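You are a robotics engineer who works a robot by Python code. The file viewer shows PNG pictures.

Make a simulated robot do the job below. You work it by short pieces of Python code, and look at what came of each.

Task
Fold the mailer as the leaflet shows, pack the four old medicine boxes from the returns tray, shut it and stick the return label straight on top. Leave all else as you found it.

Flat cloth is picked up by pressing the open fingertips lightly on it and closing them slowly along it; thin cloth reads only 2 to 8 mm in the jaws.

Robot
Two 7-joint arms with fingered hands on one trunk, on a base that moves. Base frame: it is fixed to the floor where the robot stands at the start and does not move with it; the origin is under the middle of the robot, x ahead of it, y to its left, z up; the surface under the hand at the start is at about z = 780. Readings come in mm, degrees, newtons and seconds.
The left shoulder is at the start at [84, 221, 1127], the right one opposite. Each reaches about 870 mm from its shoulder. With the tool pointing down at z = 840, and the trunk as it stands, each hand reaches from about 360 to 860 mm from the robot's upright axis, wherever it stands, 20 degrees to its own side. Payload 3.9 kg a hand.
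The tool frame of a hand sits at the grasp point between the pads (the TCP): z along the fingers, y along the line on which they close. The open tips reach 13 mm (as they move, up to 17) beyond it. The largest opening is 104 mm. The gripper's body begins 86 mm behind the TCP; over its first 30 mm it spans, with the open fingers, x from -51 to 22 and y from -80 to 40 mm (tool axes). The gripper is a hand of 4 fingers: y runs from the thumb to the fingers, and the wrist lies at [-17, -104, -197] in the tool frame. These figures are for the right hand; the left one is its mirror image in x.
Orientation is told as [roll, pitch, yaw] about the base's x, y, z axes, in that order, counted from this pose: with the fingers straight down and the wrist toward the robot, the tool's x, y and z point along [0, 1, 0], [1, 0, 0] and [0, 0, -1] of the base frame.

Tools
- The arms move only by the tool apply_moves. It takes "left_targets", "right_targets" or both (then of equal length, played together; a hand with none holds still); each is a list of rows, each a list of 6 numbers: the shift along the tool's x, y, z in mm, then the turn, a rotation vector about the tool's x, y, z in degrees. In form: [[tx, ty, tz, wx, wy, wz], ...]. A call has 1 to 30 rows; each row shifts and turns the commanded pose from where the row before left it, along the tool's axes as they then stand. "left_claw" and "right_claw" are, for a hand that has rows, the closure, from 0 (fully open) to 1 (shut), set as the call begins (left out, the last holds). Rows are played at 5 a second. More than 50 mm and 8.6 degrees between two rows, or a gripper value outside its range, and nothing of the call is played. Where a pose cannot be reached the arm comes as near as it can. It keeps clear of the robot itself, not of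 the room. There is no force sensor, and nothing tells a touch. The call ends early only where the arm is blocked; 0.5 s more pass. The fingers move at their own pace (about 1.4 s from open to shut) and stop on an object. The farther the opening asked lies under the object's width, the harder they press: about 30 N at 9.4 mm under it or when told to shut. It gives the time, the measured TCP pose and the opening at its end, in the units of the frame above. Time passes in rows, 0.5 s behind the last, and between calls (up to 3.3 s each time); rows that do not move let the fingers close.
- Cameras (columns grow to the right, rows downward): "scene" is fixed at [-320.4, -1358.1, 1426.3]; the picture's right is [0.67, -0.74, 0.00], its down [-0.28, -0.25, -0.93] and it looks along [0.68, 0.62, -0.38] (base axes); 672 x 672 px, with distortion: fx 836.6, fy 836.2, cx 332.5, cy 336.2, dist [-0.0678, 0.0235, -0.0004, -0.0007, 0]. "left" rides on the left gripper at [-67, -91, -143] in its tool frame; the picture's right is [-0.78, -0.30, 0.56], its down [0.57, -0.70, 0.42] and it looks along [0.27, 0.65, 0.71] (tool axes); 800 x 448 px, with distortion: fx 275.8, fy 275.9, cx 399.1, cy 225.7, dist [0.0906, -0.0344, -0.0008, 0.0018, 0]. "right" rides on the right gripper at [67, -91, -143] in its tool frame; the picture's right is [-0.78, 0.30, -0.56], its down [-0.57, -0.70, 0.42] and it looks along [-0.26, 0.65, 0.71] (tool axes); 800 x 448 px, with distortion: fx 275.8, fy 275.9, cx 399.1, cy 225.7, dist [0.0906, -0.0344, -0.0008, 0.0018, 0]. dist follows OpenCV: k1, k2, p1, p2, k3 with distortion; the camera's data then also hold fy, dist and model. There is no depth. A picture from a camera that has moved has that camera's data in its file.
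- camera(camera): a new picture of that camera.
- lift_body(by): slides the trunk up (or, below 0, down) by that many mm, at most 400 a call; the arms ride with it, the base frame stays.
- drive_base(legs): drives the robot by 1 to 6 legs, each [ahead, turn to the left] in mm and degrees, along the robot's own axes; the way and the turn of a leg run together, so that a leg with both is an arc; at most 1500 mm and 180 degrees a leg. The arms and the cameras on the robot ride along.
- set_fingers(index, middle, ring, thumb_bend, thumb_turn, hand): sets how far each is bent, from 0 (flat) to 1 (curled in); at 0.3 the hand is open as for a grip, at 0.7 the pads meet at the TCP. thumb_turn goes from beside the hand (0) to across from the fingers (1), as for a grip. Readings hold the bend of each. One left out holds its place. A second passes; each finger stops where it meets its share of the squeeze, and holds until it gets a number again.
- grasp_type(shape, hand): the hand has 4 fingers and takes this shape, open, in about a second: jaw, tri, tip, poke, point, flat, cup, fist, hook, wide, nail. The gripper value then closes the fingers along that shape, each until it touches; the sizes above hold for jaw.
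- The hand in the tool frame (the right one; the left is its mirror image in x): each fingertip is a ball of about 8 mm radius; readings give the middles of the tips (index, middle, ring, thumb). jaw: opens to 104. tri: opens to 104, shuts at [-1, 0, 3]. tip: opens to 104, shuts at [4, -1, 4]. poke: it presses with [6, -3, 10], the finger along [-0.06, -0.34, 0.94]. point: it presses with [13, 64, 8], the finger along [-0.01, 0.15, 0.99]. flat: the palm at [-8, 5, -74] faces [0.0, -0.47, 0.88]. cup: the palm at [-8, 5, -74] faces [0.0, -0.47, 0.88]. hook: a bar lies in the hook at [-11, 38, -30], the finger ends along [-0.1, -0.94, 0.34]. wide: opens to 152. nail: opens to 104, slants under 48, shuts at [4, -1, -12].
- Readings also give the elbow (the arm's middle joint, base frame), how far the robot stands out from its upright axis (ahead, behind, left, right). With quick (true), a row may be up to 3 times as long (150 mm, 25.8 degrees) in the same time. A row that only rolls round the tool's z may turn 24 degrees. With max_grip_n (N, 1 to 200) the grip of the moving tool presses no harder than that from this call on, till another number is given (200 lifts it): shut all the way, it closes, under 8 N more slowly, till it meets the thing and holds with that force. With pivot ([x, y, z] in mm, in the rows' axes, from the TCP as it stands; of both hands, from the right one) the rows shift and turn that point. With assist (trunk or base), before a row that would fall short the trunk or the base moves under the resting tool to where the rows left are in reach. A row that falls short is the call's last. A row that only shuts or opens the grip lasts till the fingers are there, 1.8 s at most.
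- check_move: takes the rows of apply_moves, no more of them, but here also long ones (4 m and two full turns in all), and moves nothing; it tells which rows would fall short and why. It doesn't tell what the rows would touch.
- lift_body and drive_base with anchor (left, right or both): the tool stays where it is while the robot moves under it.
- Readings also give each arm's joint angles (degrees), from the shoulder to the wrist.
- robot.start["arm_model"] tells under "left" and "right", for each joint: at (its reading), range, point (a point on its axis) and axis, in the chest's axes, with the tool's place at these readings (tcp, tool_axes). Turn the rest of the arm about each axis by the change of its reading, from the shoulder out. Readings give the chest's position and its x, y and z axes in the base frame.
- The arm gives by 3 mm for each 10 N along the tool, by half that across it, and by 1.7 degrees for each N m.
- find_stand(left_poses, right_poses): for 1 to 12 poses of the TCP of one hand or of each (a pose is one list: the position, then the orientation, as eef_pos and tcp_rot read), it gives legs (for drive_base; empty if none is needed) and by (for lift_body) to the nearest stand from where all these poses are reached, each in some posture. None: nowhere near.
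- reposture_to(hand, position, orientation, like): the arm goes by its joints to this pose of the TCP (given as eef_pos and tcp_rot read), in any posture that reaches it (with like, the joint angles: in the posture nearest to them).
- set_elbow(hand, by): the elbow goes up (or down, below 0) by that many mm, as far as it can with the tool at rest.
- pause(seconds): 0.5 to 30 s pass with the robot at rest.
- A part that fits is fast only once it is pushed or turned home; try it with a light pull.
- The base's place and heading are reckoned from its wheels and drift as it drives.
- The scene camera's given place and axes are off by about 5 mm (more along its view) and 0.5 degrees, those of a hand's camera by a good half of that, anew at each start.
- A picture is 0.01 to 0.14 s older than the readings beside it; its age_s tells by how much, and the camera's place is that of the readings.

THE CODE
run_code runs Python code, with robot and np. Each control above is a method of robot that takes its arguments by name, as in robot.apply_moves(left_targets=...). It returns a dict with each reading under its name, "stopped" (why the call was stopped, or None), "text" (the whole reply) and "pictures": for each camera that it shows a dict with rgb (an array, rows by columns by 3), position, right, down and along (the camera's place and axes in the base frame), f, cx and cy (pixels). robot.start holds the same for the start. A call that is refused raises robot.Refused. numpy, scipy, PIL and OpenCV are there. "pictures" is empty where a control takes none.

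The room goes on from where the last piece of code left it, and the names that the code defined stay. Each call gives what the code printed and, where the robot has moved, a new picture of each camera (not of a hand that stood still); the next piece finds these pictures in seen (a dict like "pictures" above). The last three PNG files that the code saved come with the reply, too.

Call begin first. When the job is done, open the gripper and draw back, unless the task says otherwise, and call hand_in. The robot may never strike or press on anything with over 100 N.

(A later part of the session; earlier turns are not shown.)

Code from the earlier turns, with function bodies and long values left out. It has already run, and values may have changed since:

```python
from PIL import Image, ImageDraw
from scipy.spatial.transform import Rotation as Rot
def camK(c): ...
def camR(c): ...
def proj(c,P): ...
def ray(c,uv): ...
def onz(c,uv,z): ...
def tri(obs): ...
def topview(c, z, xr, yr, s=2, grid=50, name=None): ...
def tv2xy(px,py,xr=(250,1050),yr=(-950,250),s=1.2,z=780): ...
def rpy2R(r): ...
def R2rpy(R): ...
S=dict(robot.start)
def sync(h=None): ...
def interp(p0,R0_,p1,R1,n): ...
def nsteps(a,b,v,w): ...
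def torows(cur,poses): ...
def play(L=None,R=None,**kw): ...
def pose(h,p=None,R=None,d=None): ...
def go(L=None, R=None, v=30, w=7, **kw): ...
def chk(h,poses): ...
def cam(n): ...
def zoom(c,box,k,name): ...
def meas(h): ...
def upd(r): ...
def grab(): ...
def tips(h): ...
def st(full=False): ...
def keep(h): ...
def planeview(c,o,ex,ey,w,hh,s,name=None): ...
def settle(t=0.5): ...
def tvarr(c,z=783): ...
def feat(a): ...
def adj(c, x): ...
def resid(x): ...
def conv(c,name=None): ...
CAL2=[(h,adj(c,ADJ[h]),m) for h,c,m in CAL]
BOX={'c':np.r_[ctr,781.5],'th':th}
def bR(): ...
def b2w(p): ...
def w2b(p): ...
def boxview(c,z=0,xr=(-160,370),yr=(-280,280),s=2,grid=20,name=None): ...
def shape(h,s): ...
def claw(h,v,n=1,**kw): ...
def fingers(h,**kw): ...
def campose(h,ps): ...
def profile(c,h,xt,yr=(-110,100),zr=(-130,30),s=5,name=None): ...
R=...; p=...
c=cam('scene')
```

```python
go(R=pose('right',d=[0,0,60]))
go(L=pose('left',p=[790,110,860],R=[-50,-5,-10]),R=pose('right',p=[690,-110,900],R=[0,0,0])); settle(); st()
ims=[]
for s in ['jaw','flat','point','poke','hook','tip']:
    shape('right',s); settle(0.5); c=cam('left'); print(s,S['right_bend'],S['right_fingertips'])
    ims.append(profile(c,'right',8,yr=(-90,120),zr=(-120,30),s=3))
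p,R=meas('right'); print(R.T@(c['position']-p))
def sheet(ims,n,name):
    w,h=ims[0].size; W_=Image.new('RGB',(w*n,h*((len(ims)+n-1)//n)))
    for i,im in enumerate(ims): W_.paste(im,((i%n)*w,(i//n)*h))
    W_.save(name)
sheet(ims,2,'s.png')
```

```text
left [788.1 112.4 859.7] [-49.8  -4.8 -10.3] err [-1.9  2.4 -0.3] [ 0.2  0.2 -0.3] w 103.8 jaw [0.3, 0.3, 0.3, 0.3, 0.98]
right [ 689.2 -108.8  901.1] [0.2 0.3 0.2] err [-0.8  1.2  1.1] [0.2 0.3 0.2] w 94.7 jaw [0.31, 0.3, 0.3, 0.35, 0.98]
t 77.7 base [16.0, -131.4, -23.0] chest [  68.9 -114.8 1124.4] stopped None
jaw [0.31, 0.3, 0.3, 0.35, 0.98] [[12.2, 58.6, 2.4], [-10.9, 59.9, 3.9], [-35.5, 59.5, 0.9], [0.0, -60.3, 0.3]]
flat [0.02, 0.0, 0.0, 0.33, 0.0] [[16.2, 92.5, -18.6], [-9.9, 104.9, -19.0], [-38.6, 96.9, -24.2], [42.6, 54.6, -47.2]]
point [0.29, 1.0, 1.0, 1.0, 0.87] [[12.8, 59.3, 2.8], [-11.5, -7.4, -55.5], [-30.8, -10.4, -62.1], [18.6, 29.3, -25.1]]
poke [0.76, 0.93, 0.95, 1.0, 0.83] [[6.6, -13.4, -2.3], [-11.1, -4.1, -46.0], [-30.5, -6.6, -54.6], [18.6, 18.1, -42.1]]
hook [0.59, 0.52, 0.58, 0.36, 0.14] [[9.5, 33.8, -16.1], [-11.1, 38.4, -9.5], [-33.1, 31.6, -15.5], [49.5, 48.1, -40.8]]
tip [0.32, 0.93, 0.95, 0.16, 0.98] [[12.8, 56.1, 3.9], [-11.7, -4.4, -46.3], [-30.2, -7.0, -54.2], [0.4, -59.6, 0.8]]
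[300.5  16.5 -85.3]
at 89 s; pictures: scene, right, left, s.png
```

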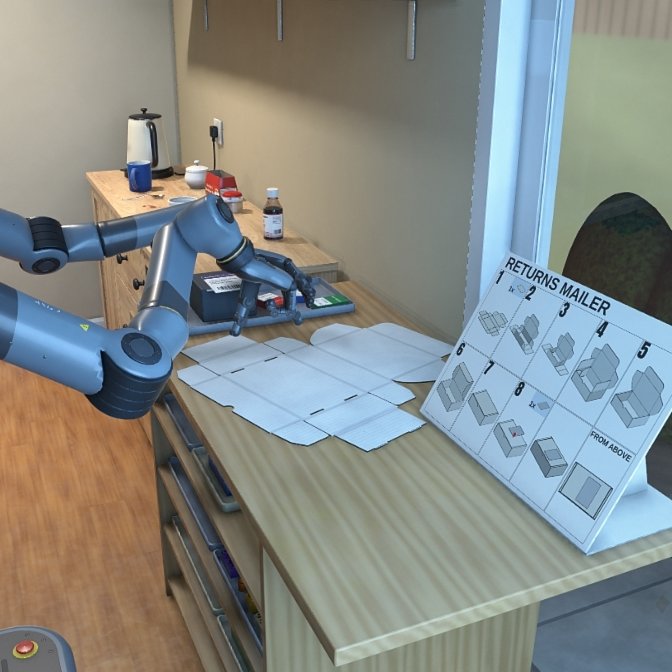

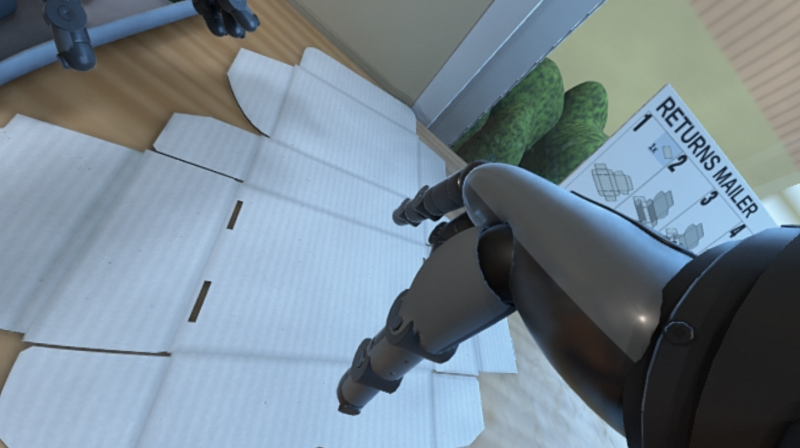

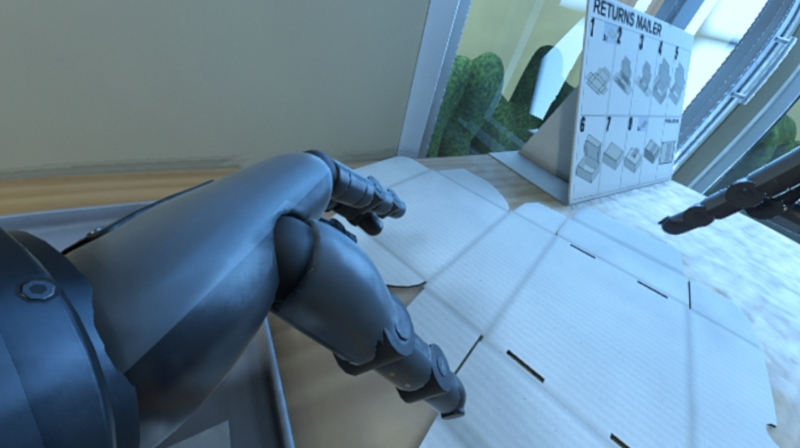

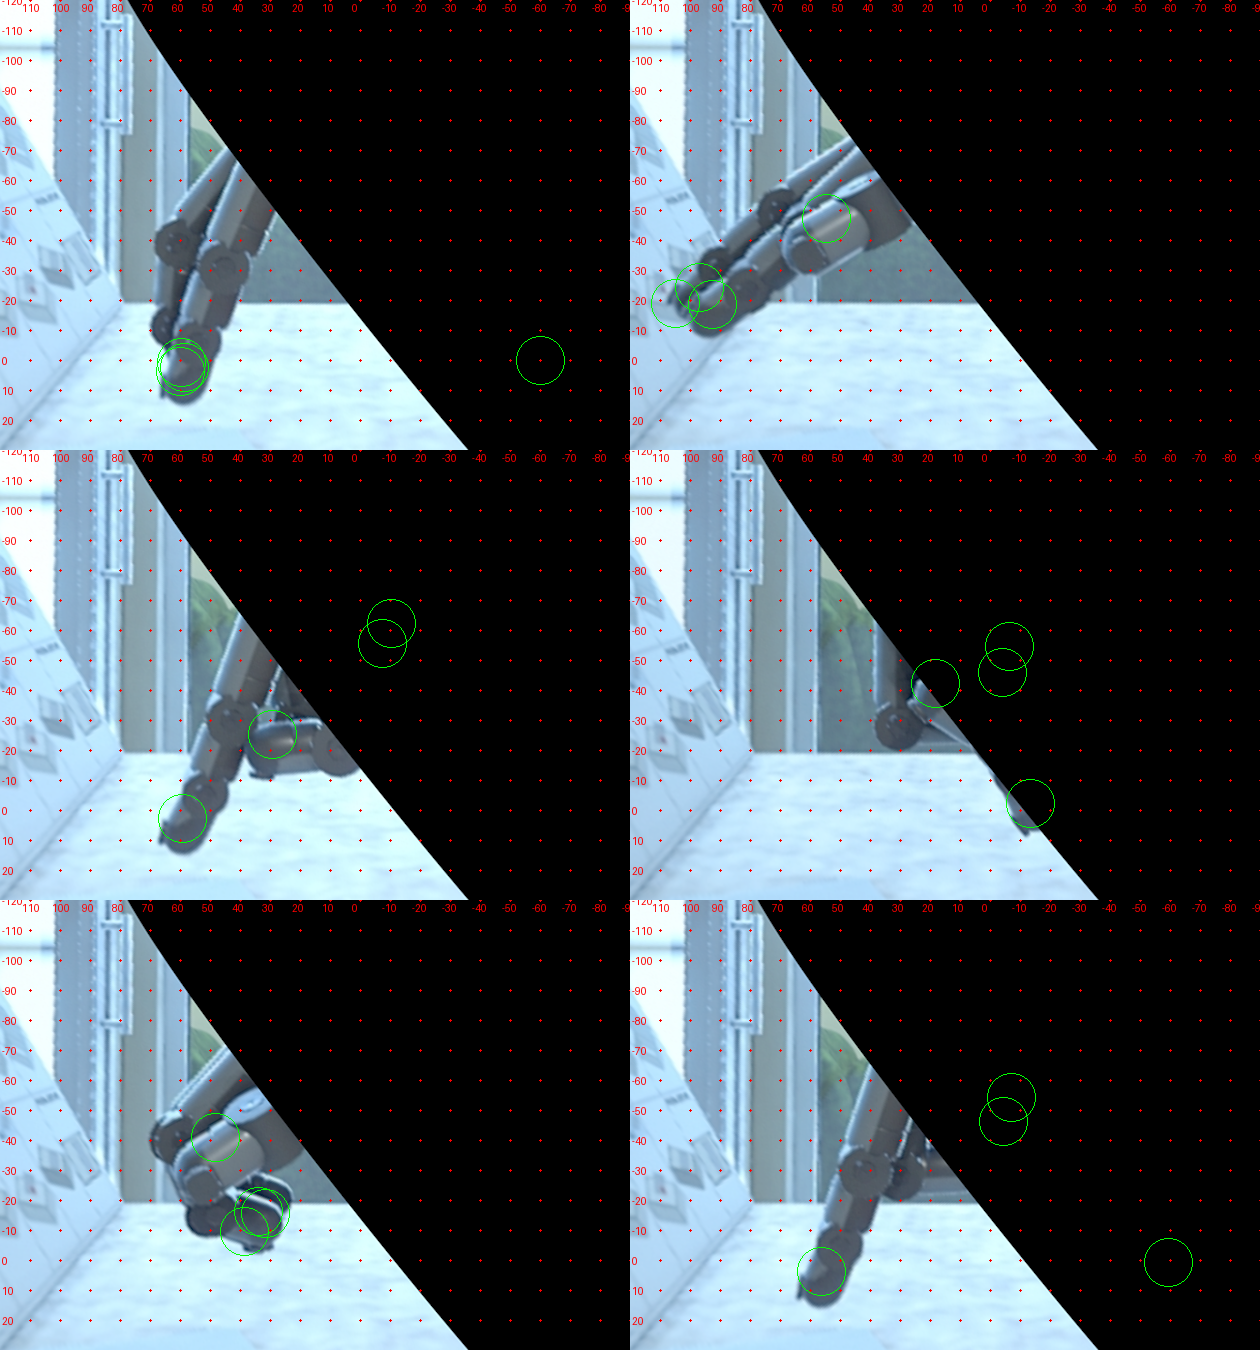

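```python
def at(pt,rpy,tp):
    R=np.array(rpy,float); R=rpy2R(R) if R.shape==(3,) else R
    return np.array(pt,float)-R@np.array(tp,float),R
def ft(h,i=0): return np.array(S[h+'_fingertips'][i],float)
go(L=pose('left',p=[660,60,900],R=[0,-15,-25]),R=pose('right',p=[700,-230,900],R=[0,-15,25]))
shape('left','point'); shape('right','point'); settle(1.5); st(True); print(ft('left'),ft('right'))
TPL,TPR=ft('left'),ft('right'); OL,OR=[0,-15,-25],[0,-15,25]
pl,pr=b2w([0,85,0]),b2w([0,-85,0])
go(L=at(pl+[0,0,25],OL,TPL),R=at(pr+[0,0,25],OR,TPR),v=20)
for dz in [16,13,11,9,7,5]:
    go(L=at(pl+[0,0,dz],OL,TPL),R=at(pr+[0,0,dz],OR,TPR)); print(dz,tips('left')[0]-pl,ft('left'),tips('right')[0]-pr,ft('right'))
st(True)
```

```text
left [659.9  59.8 898.9] [ -0.1 -15.2 -25.2] err [-0.1 -0.2 -1.1] [-0.2 -0.1 -0.2] w 0.0 point [0.29, 1.0, 1.0, 0.99, 0.88]
   joints [21.1, 53.8, -27.0, 122.3, 38.8, -56.6, 27.0] elbow [251.1 328.  967.9] 
   tips [[709.8, 22.3, 915.3], [645.6, 80.1, 950.5], [650.4, 97.7, 954.7], [672.3, 34.2, 931.8]]
right [ 698.  -229.1  899.8] [  0.  -14.8  25.2] err [-2.   0.9 -0.2] [-0.1  0.2  0.2] w 0.1 point [0.29, 1.0, 1.0, 1.0, 0.88]
   joints [34.2, 54.5, -40.2, 115.8, 35.1, -54.7, 38.0] elbow [ 314.3 -543.1  994.7] 
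   tips [[744.2, -193.6, 912.2], [683.8, -248.0, 951.6], [687.4, -267.6, 957.4], [710.7, -203.6, 932.6]]
t 96.2 base [16.0, -131.4, -23.0] chest [  69.1 -115.3 1123.3] stopped None
[-12.7  63.3   0.2] [12.4 58.2  2.5]
16 [-0.3  1.  15.6] [-12.7  63.3   0.2] [-1.2  2.3 14.4] [12.4 58.2  2.5]
13 [-1.1  0.7 13.5] [-12.7  63.3   0.2] [-2.5  1.3 13.1] [12.4 58.2  2.5]
11 [-0.5  0.6 12.2] [-12.7  63.3   0.2] [-0.7  2.4 10.7] [12.4 58.2  2.5]
9 [-1.6  0.8  9.2] [-12.7  63.3   0.2] [-1.5  1.8  9.9] [12.4 58.2  2.5]
7 [-1.8  0.9  8.4] [-12.7  63.3   0.2] [-0.1  1.   8.7] [11.9 59.4  1.4]
5 [-1.2  0.4  7.7] [-12.7  63.3   0.2] [ 3.6  5.5 11.7] [12.5 65.8 -3. ]
left [650.1  12.8 772.4] [ -0.2 -15.5 -25.2] err [-0.9  0.5  2.1] [-0.4 -0.4 -0.3] w 0.0 point [0.29, 1.0, 1.0, 0.99, 0.88]
   joints [14.5, 41.1, -38.0, 111.5, 18.6, -45.7, 29.0] elbow [226.1 283.  910.3] 
   tips [[699.9, -24.7, 789.2], [635.6, 33.3, 823.9], [640.3, 50.9, 828.0], [662.3, -12.6, 805.4]]
right [ 711.4 -217.3  773.5] [  0.  -14.8  25.2] err [-1.6  2.7 -0.4] [-0.1  0.2  0.2] w 95.8 point [0.29, 1.0, 1.0, 1.0, 0.88]
   joints [28.2, 44.4, -47.3, 100.8, 21.5, -41.5, 38.0] elbow [ 300.4 -506.5  942.8] 
   tips [[762.9, -179.3, 793.2], [697.2, -236.3, 825.3], [700.8, -255.8, 831.1], [724.1, -191.8, 806.3]]
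t 102.5 base [16.0, -131.4, -23.0] chest [  68.7 -115.2 1123.2] stopped None
at 102 s; pictures: scene, right, left
```

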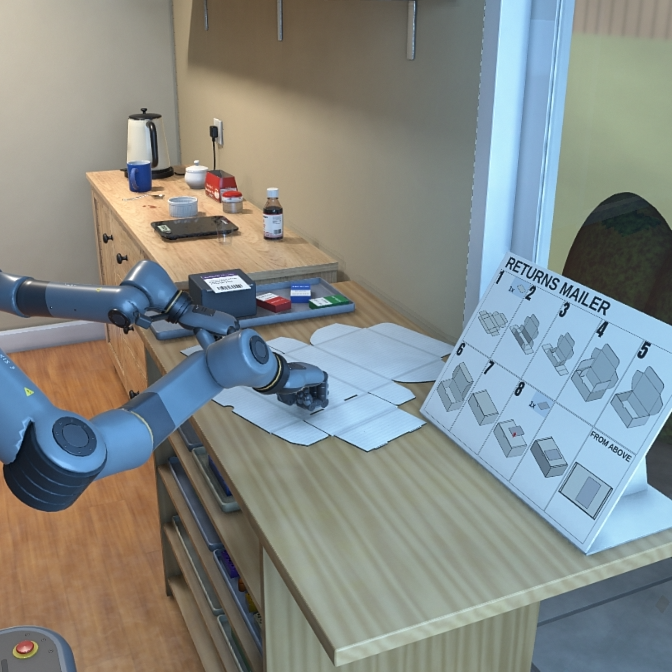

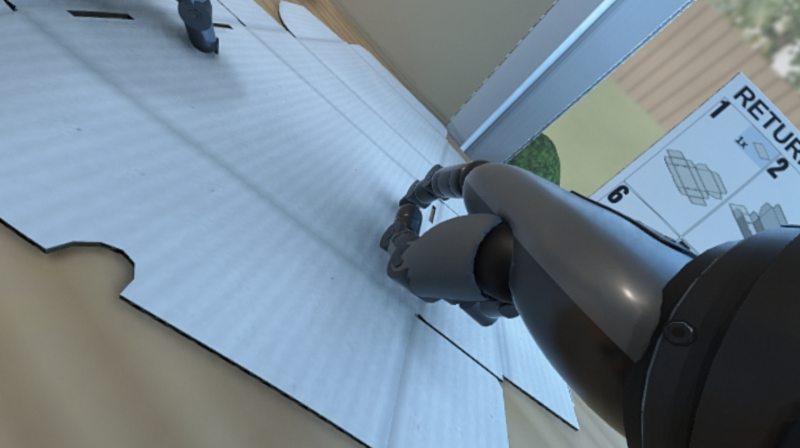

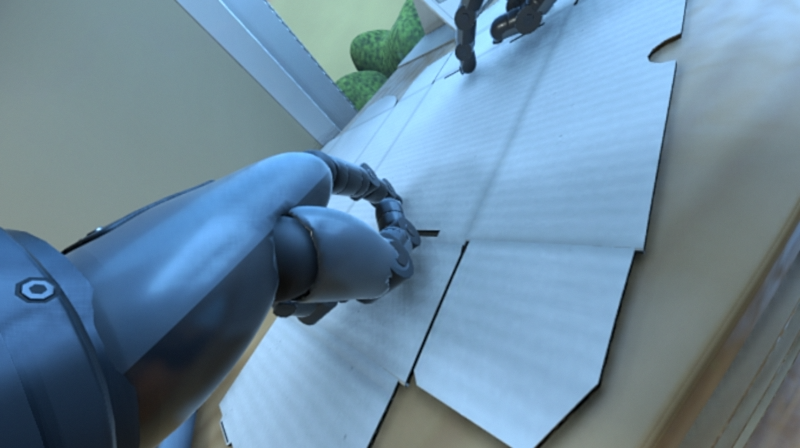

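```python
settle(); TPR=ft('right'); print(TPR)
for dz in [9,7,5]:
    go(R=at(pr+[0,0,dz],OR,TPR)); print(dz,tips('left')[0]-pl,ft('left'),tips('right')[0]-pr,ft('right'))
go(L=pose('left',d=[-20,0,0]),R=pose('right',d=[-20,0,0]),v=5); st(True)
c=cam('scene'); topview(c,781.5,(440,1040),(-420,220),s=1.6,name='t.png')
```

```text
[12.7 63.3 -0.4]
9 [-1.   0.4  7.6] [-12.7  63.3   0.2] [-2.6 -0.  10.1] [12.7 63.3 -0.4]
7 [-1.3  0.3  7.7] [-12.7  63.3   0.2] [-2.8  1.3  7.7] [12.7 63.3 -0.4]
5 [-1.3  0.3  7.6] [-12.7  63.3   0.2] [-1.8  2.6  8.1] [13.4 63.9 -0.4]
left [630.4  13.9 772.7] [ -0.2 -15.2 -25.1] err [-0.5  1.7  2.4] [-0.3 -0.1 -0.2] w 0.1 point [0.29, 1.0, 1.0, 0.99, 0.88]
   joints [11.2, 42.0, -37.5, 115.3, 16.7, -46.6, 30.0] elbow [212.4 287.6 906.5] 
   tips [[680.4, -23.5, 789.1], [616.2, 34.3, 824.3], [620.9, 51.9, 828.4], [642.9, -11.6, 805.6]]
right [ 687.5 -221.4  774. ] [  0.1 -15.3  25.2] err [-1.9  0.7  4.3] [ 0.2 -0.2  0.2] w 96.0 point [0.3, 1.0, 1.0, 1.0, 0.88]
   joints [24.0, 45.9, -46.2, 105.5, 18.3, -42.1, 39.6] elbow [ 278.5 -515.5  938. ] 
   tips [[737.0, -184.1, 791.0], [672.9, -240.6, 825.6], [676.5, -260.2, 831.3], [699.9, -196.0, 807.0]]
t 106.5 base [16.0, -131.4, -23.0] chest [  68.1 -115.1 1123.6] stopped None
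at 106 s; pictures: scene, right, left, t.png
```

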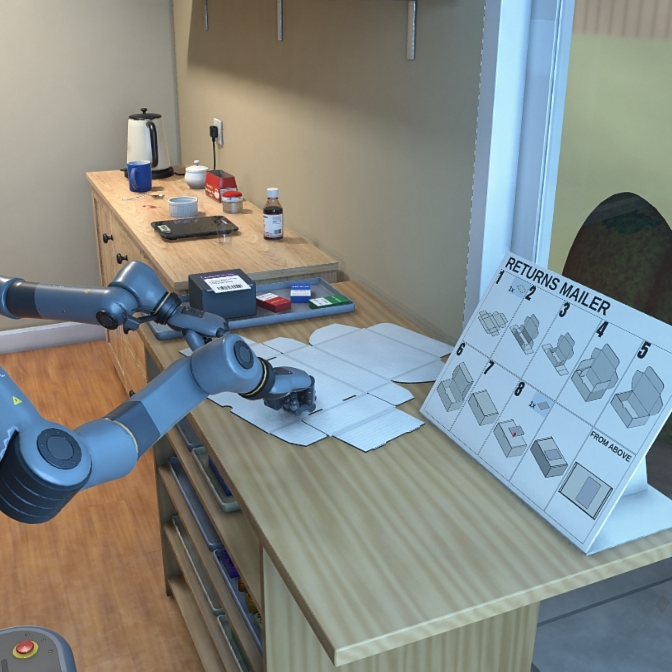

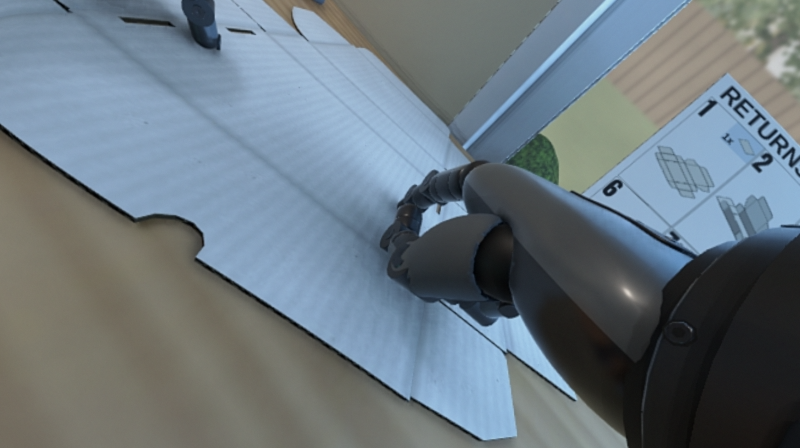

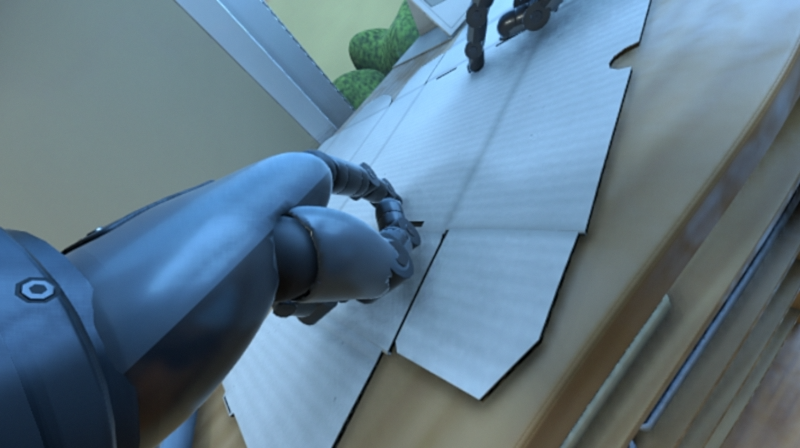

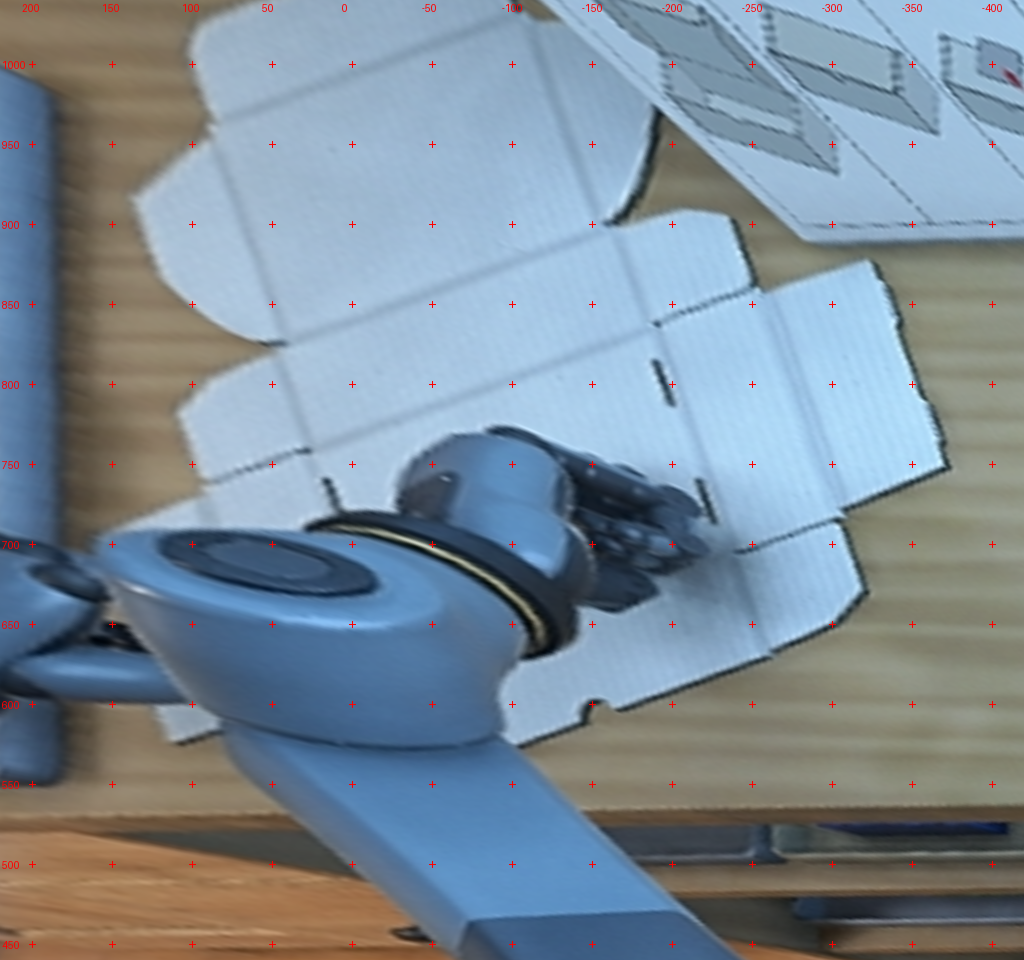

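```python
def slots_scene():
    c=cam('scene'); return c
go(L=pose('left',d=[0,0,-4]),R=pose('right',d=[0,0,-4]),v=2); st(True)
go(L=pose('left',d=[-15,0,0]),R=pose('right',d=[-15,0,0]),v=3); st(True)
c=cam('scene'); topview(c,781.5,(440,1040),(-420,220),s=1.6,name='t.png')
```

```text
left [627.8  14.3 769.7] [ -0.4 -15.8 -24.9] err [-3.2  2.   3.4] [-0.7 -0.6 -0. ] w 0.1 point [0.27, 1.0, 1.0, 0.99, 0.88]
   joints [10.6, 41.8, -37.5, 115.1, 16.1, -45.7, 30.0] elbow [211.9 288.3 907. ] 
   tips [[677.7, -23.5, 787.6], [613.0, 35.0, 821.0], [617.6, 52.6, 825.1], [640.0, -10.9, 802.9]]
right [ 686.6 -221.5  770.8] [ -0.  -15.8  25.2] err [-2.7  0.7  5.1] [ 0.3 -0.7  0.2] w 0.0 point [0.29, 1.0, 1.0, 1.0, 0.88]
   joints [23.6, 45.6, -46.1, 105.1, 17.7, -41.4, 39.7] elbow [ 280.3 -515.7  937.8] 
   tips [[736.0, -184.2, 788.3], [671.6, -240.8, 822.2], [675.1, -260.4, 827.9], [698.8, -196.2, 804.0]]
t 107.4 base [15.9, -131.4, -23.0] chest [  67.3 -114.3 1123.3] stopped None
left [614.8  13.3 771.1] [ -0.4 -15.8 -25. ] err [-1.2  1.1  4.8] [-0.7 -0.6 -0.1] w 95.8 point [0.29, 1.0, 1.0, 0.99, 0.88]
   joints [8.3, 42.3, -37.3, 117.7, 14.5, -46.2, 30.6] elbow [197.3 291.1 903.4] 
   tips [[664.7, -24.3, 788.8], [600.1, 34.1, 822.4], [604.8, 51.7, 826.5], [627.0, -11.9, 804.3]]
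right [ 672.4 -220.2  770.4] [  0.1 -15.9  25.2] err [-1.9  1.9  4.7] [ 0.5 -0.8  0.2] w 0.0 point [0.29, 1.0, 1.0, 1.0, 0.88]
   joints [21.3, 46.1, -45.6, 107.8, 15.8, -42.0, 40.6] elbow [ 269.2 -520.4  932.3] 
   tips [[721.4, -182.6, 788.2], [657.4, -239.7, 821.7], [660.9, -259.3, 827.4], [684.6, -195.0, 803.7]]
t 108.8 base [16.0, -131.4, -23.0] chest [  67.9 -114.4 1123.3] stopped None
at 109 s; pictures: scene, right, left, t.png
```

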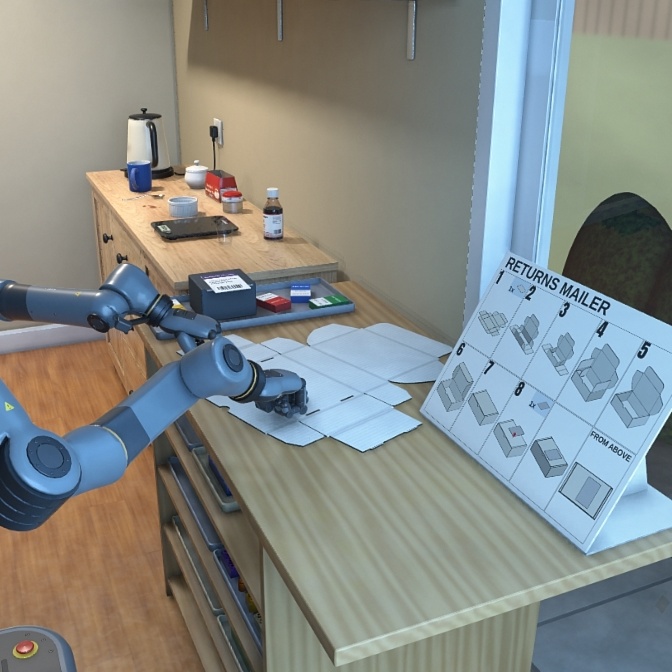

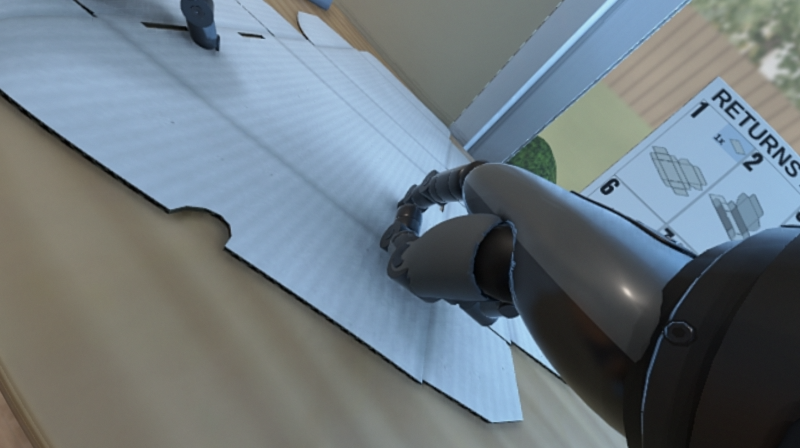

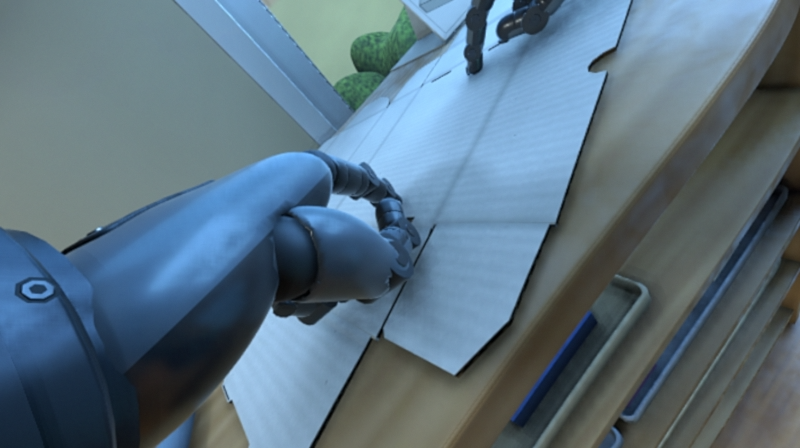

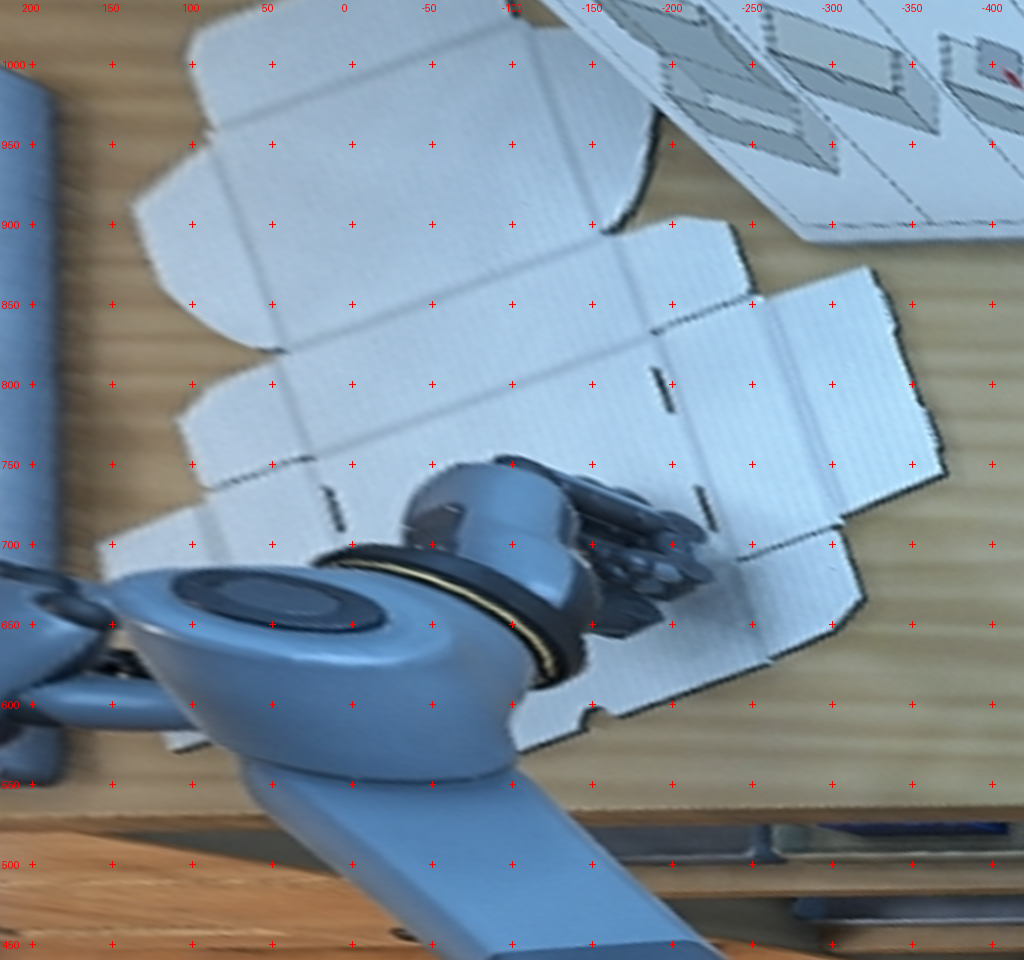

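```python
go(L=pose('left',d=[0,0,30]),R=pose('right',d=[0,0,30]),v=15)
BOX['c']=np.array([722.7,-105,781.5])
pl,pr=b2w([83,196,0]),b2w([83,-196,0]); print(pl,pr)
OL,OR=[0,-5,-10],[0,-5,20]
TPL,TPR=ft('left'),ft('right'); print(TPL,TPR)
go(L=at(pl+[0,0,40],OL,TPL),R=at(pr+[0,0,40],OR,TPR),v=20)
go(L=at(pl+[0,0,15],OL,TPL),R=at(pr+[0,0,15],OR,TPR),v=10); settle(); st(True)
print(w2b(tips('left')[0]),w2b(tips('right')[0]))
```

```text
[733.6 107.6 781.5] [ 867.8 -260.7  781.5]
[-12.9  61.3   0. ] [12.7 60.8  0.8]
left [676.8 130.4 792.5] [ -0.2  -5.  -10.1] err [ 1.1 -0.4  1.3] [-0.2  0.  -0.1] w 95.8 point [0.3, 1.0, 1.0, 0.99, 0.88]
   joints [18.4, 48.4, -29.8, 108.1, 30.4, -58.9, 32.3] elbow [243.2 312.  942.4] 
   tips [[736.3, 106.2, 798.0], [667.0, 144.8, 847.1], [667.8, 162.8, 851.8], [700.7, 108.1, 821.0]]
right [ 812.2 -291.9  791.9] [-0.1 -5.  20.1] err [-2.9  1.5 -0.1] [-0.1 -0.   0.1] w 0.0 point [0.3, 1.0, 1.0, 1.0, 0.88]
   joints [47.6, 41.5, -48.4, 74.8, 48.4, -46.6, 20.7] elbow [ 373.7 -472.6  996. ] 
   tips [[865.3, -258.4, 796.8], [804.9, -306.3, 846.5], [807.8, -325.6, 853.1], [832.1, -265.7, 820.4]]
t 113.5 base [16.0, -131.4, -23.0] chest [  68.8 -113.7 1121.4] stopped None
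[ 85.1 193.8  16.5] [  81.4 -193.    15.3]
at 113 s; pictures: scene, right, left
```

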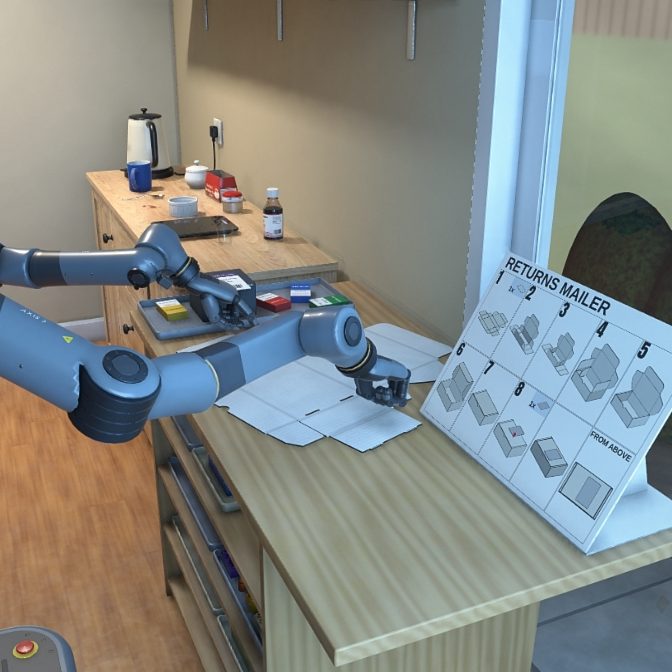

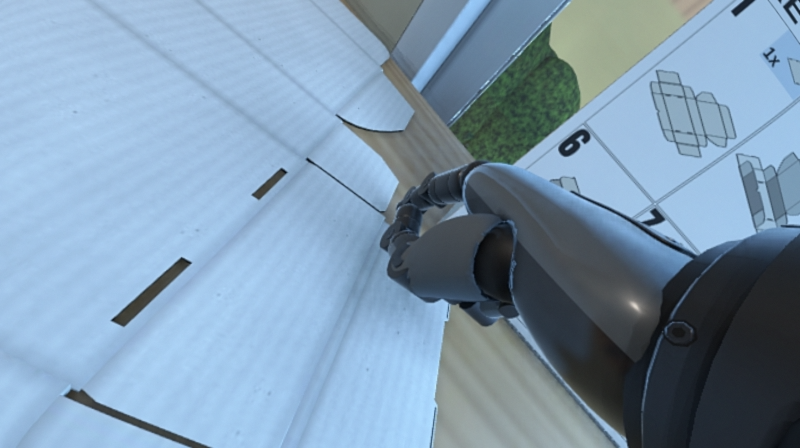

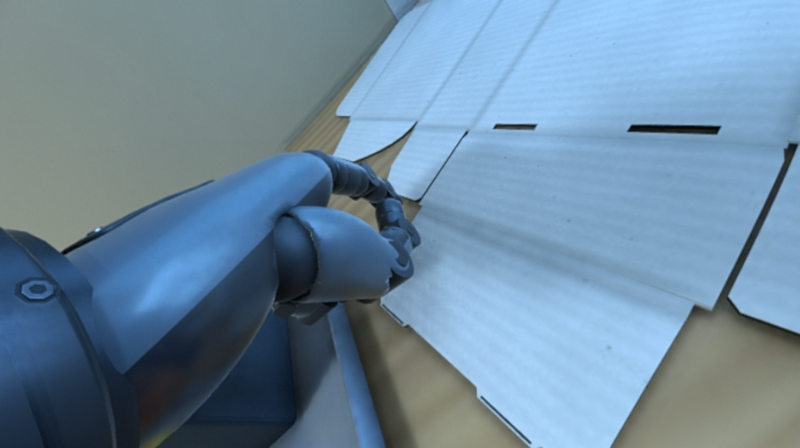

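```python
go(L=at(b2w([83,196,4.5]),OL,TPL),R=at(b2w([83,-196,4.5]),OR,TPR),v=4); print(tips('left')[0],tips('right')[0])
def bw(c,th,p): return np.array(c,float)+Rot.from_euler('z',th,degrees=True).apply(p)
Ls=[];Rs=[]
for s in np.linspace(0,0.4,5):
    c_=np.array([722.7,-105,781.5])*(1-s)+s*np.array([617,-108,781.5]); th_=20*(1-s)+0.5*s
    Ls.append(at(bw(c_,th_,[76,195,4.5]),OL,TPL)); Rs.append(at(bw(c_,th_,[76,-195,4.5]),OR,TPR))
go(L=Ls,R=Rs,v=6); st(True); print(c_,th_)
c=cam('scene'); topview(c,781.5,(440,1040),(-420,220),s=1.6,name='t.png')
```

```text
[734.8 105.9 786.7] [ 866.2 -257.6  786.4]
left [655.3 123.2 781.3] [ -0.2  -5.  -10.1] err [-0.3 -0.6  0.6] [-0.2  0.  -0.1] w 95.8 point [0.31, 1.0, 1.0, 0.99, 0.88]
   joints [14.8, 48.4, -29.9, 111.5, 27.2, -58.8, 34.2] elbow [225.6 312.4 932.9] 
   tips [[713.4, 100.0, 786.6], [645.6, 137.5, 835.9], [646.4, 155.6, 840.6], [679.3, 100.8, 809.8]]
right [ 741.8 -312.3  781.8] [-0.  -5.3 20. ] err [-1.5  1.1  0.3] [ 0.1 -0.3  0. ] w 0.0 point [0.29, 1.0, 1.0, 1.0, 0.88]
   joints [35.6, 52.1, -46.2, 94.2, 42.4, -46.9, 29.1] elbow [ 321.4 -526.1  988.1] 
   tips [[796.0, -278.8, 788.2], [734.2, -326.9, 836.3], [737.0, -346.3, 842.9], [761.5, -286.3, 810.5]]
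t 117.6 base [16.0, -131.4, -23.0] chest [  68.6 -113.4 1122.6] stopped None
[ 680.4 -106.2  781.5] 12.2
at 118 s; pictures: scene, right, left, t.png
```

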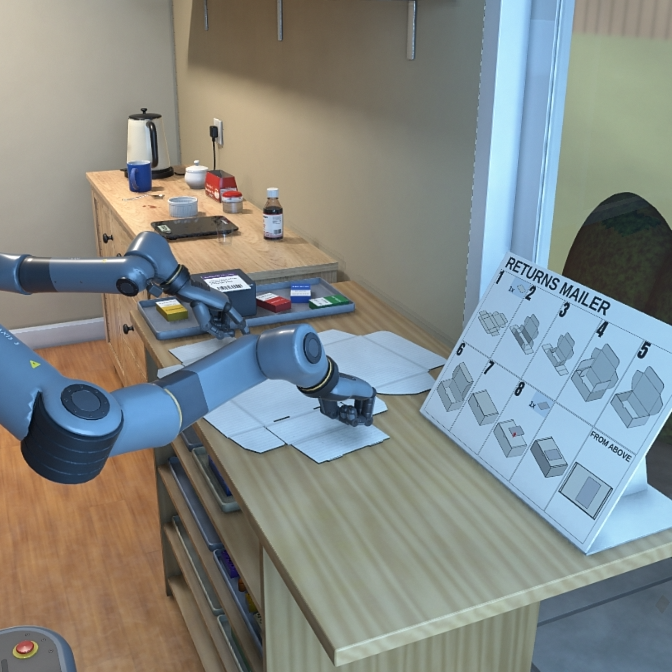

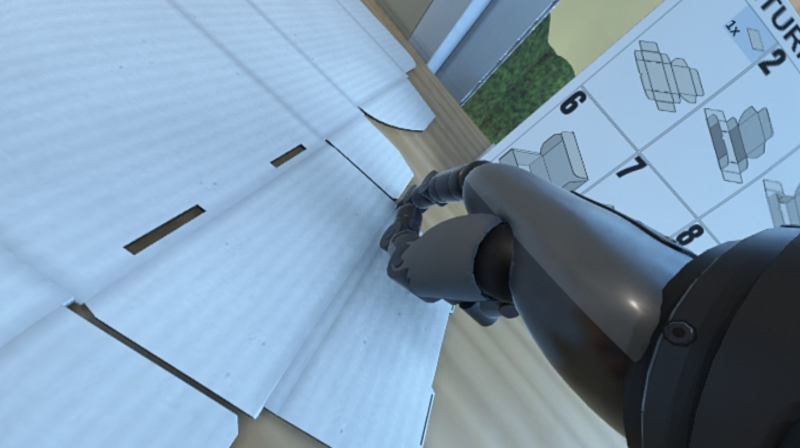

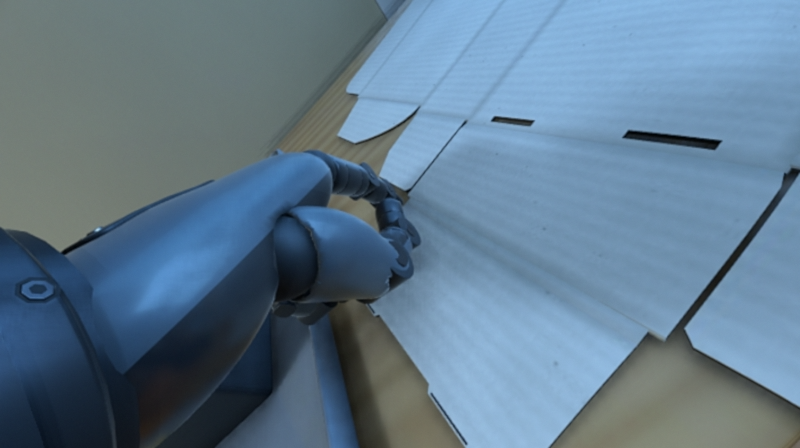

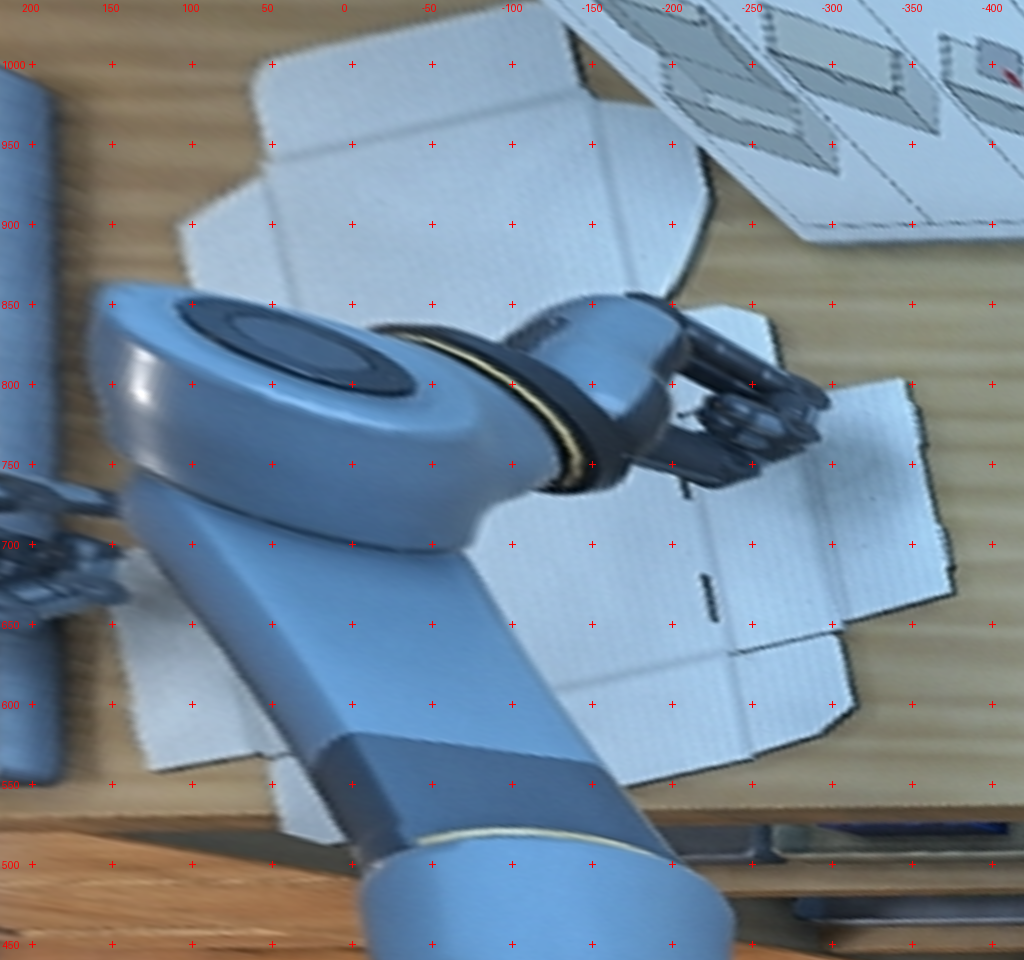

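```python
Ls=[];Rs=[]
for s in np.linspace(0.5,1,6):
    c_=np.array([722.7,-105,781.5])*(1-s)+s*np.array([615,-110,781.5]); th_=20*(1-s)+0.5*s
    Ls.append(at(bw(c_,th_,[76,195,4.5]),OL,TPL)); Rs.append(at(bw(c_,th_,[76,-195,4.5]),OR,TPR))
go(L=Ls,R=Rs,v=6); st(True)
go(L=pose('left',d=[5,0,0]),R=pose('right',d=[5,0,0]),v=5)
go(L=pose('left',d=[0,0,40]),R=pose('right',d=[0,0,40]),v=15)
upd(robot.lift_body(by=80)); sync()
go(L=pose('left',p=[640,110,950],R=[0,0,-10]),R=pose('right',p=[640,-330,950],R=[0,0,10])); settle()
for h in ['left','right']: fingers(h,thumb_bend=0.3,thumb_turn=0.0)
settle(); st(True)
BOX['c']=np.array([615,-110,781.5]); BOX['th']=0.5
sheet([boxview(cam(h),s=1.5) for h in ['left','right']],2,'t.png')
```

```text
left [632.3 108.9 781.1] [ -0.2  -5.1 -10.1] err [ 0.9 -0.1  0.4] [-0.2 -0.1 -0.1] w 95.8 point [0.3, 1.0, 1.0, 0.99, 0.88]
   joints [11.7, 49.0, -30.8, 116.3, 23.8, -60.0, 37.4] elbow [213.9 314.8 934.7] 
   tips [[691.8, 85.1, 786.7], [622.4, 123.2, 835.7], [623.2, 141.3, 840.3], [656.2, 86.5, 809.6]]
right [ 641.  -335.7  782.1] [ 0.1 -5.2 20.1] err [0.9 1.3 0.6] [ 0.2 -0.2  0.1] w 0.0 point [0.29, 1.0, 1.0, 1.0, 0.88]
   joints [18.2, 65.9, -40.5, 116.5, 35.4, -45.6, 38.5] elbow [ 239.7 -586.8 1004.9] 
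   tips [[695.1, -302.2, 788.4], [633.6, -350.4, 836.6], [636.4, -369.8, 843.1], [660.7, -309.7, 810.7]]
t 121.8 base [16.0, -131.4, -23.0] chest [  68.3 -113.9 1122.1] stopped None
left [637.5 109.5 951.8] [ -0.   -0.2 -10.2] err [-2.5 -0.5  1.8] [-0.  -0.2 -0.2] w 139.5 fingers [0.3, 1.0, 1.0, 0.36, 0.0]
   joints [21.8, 52.7, -25.6, 120.9, 38.5, -75.8, 36.4] elbow [ 252.8  324.2 1043.3] 
   tips [[695.9, 85.5, 952.2], [632.3, 122.8, 1007.3], [633.5, 140.8, 1012.2], [589.5, 8.2, 1031.8]]
right [ 639.4 -332.   948.6] [-0.1 -0.1 10.1] err [-0.6 -2.  -1.4] [-0.1 -0.1  0.1] w 127.4 fingers [0.29, 1.0, 1.0, 0.31, 0.29]
   joints [27.4, 68.9, -36.4, 123.2, 44.3, -65.4, 48.0] elbow [ 269.8 -586.  1111.1] 
   tips [[699.6, -308.1, 948.8], [634.4, -344.1, 1004.0], [634.4, -363.6, 1010.9], [576.7, -248.7, 990.6]]
t 129.5 base [16.0, -131.4, -23.0] chest [  69.5 -114.9 1202.5] stopped None
at 129 s; pictures: scene, right, left, t.png
```

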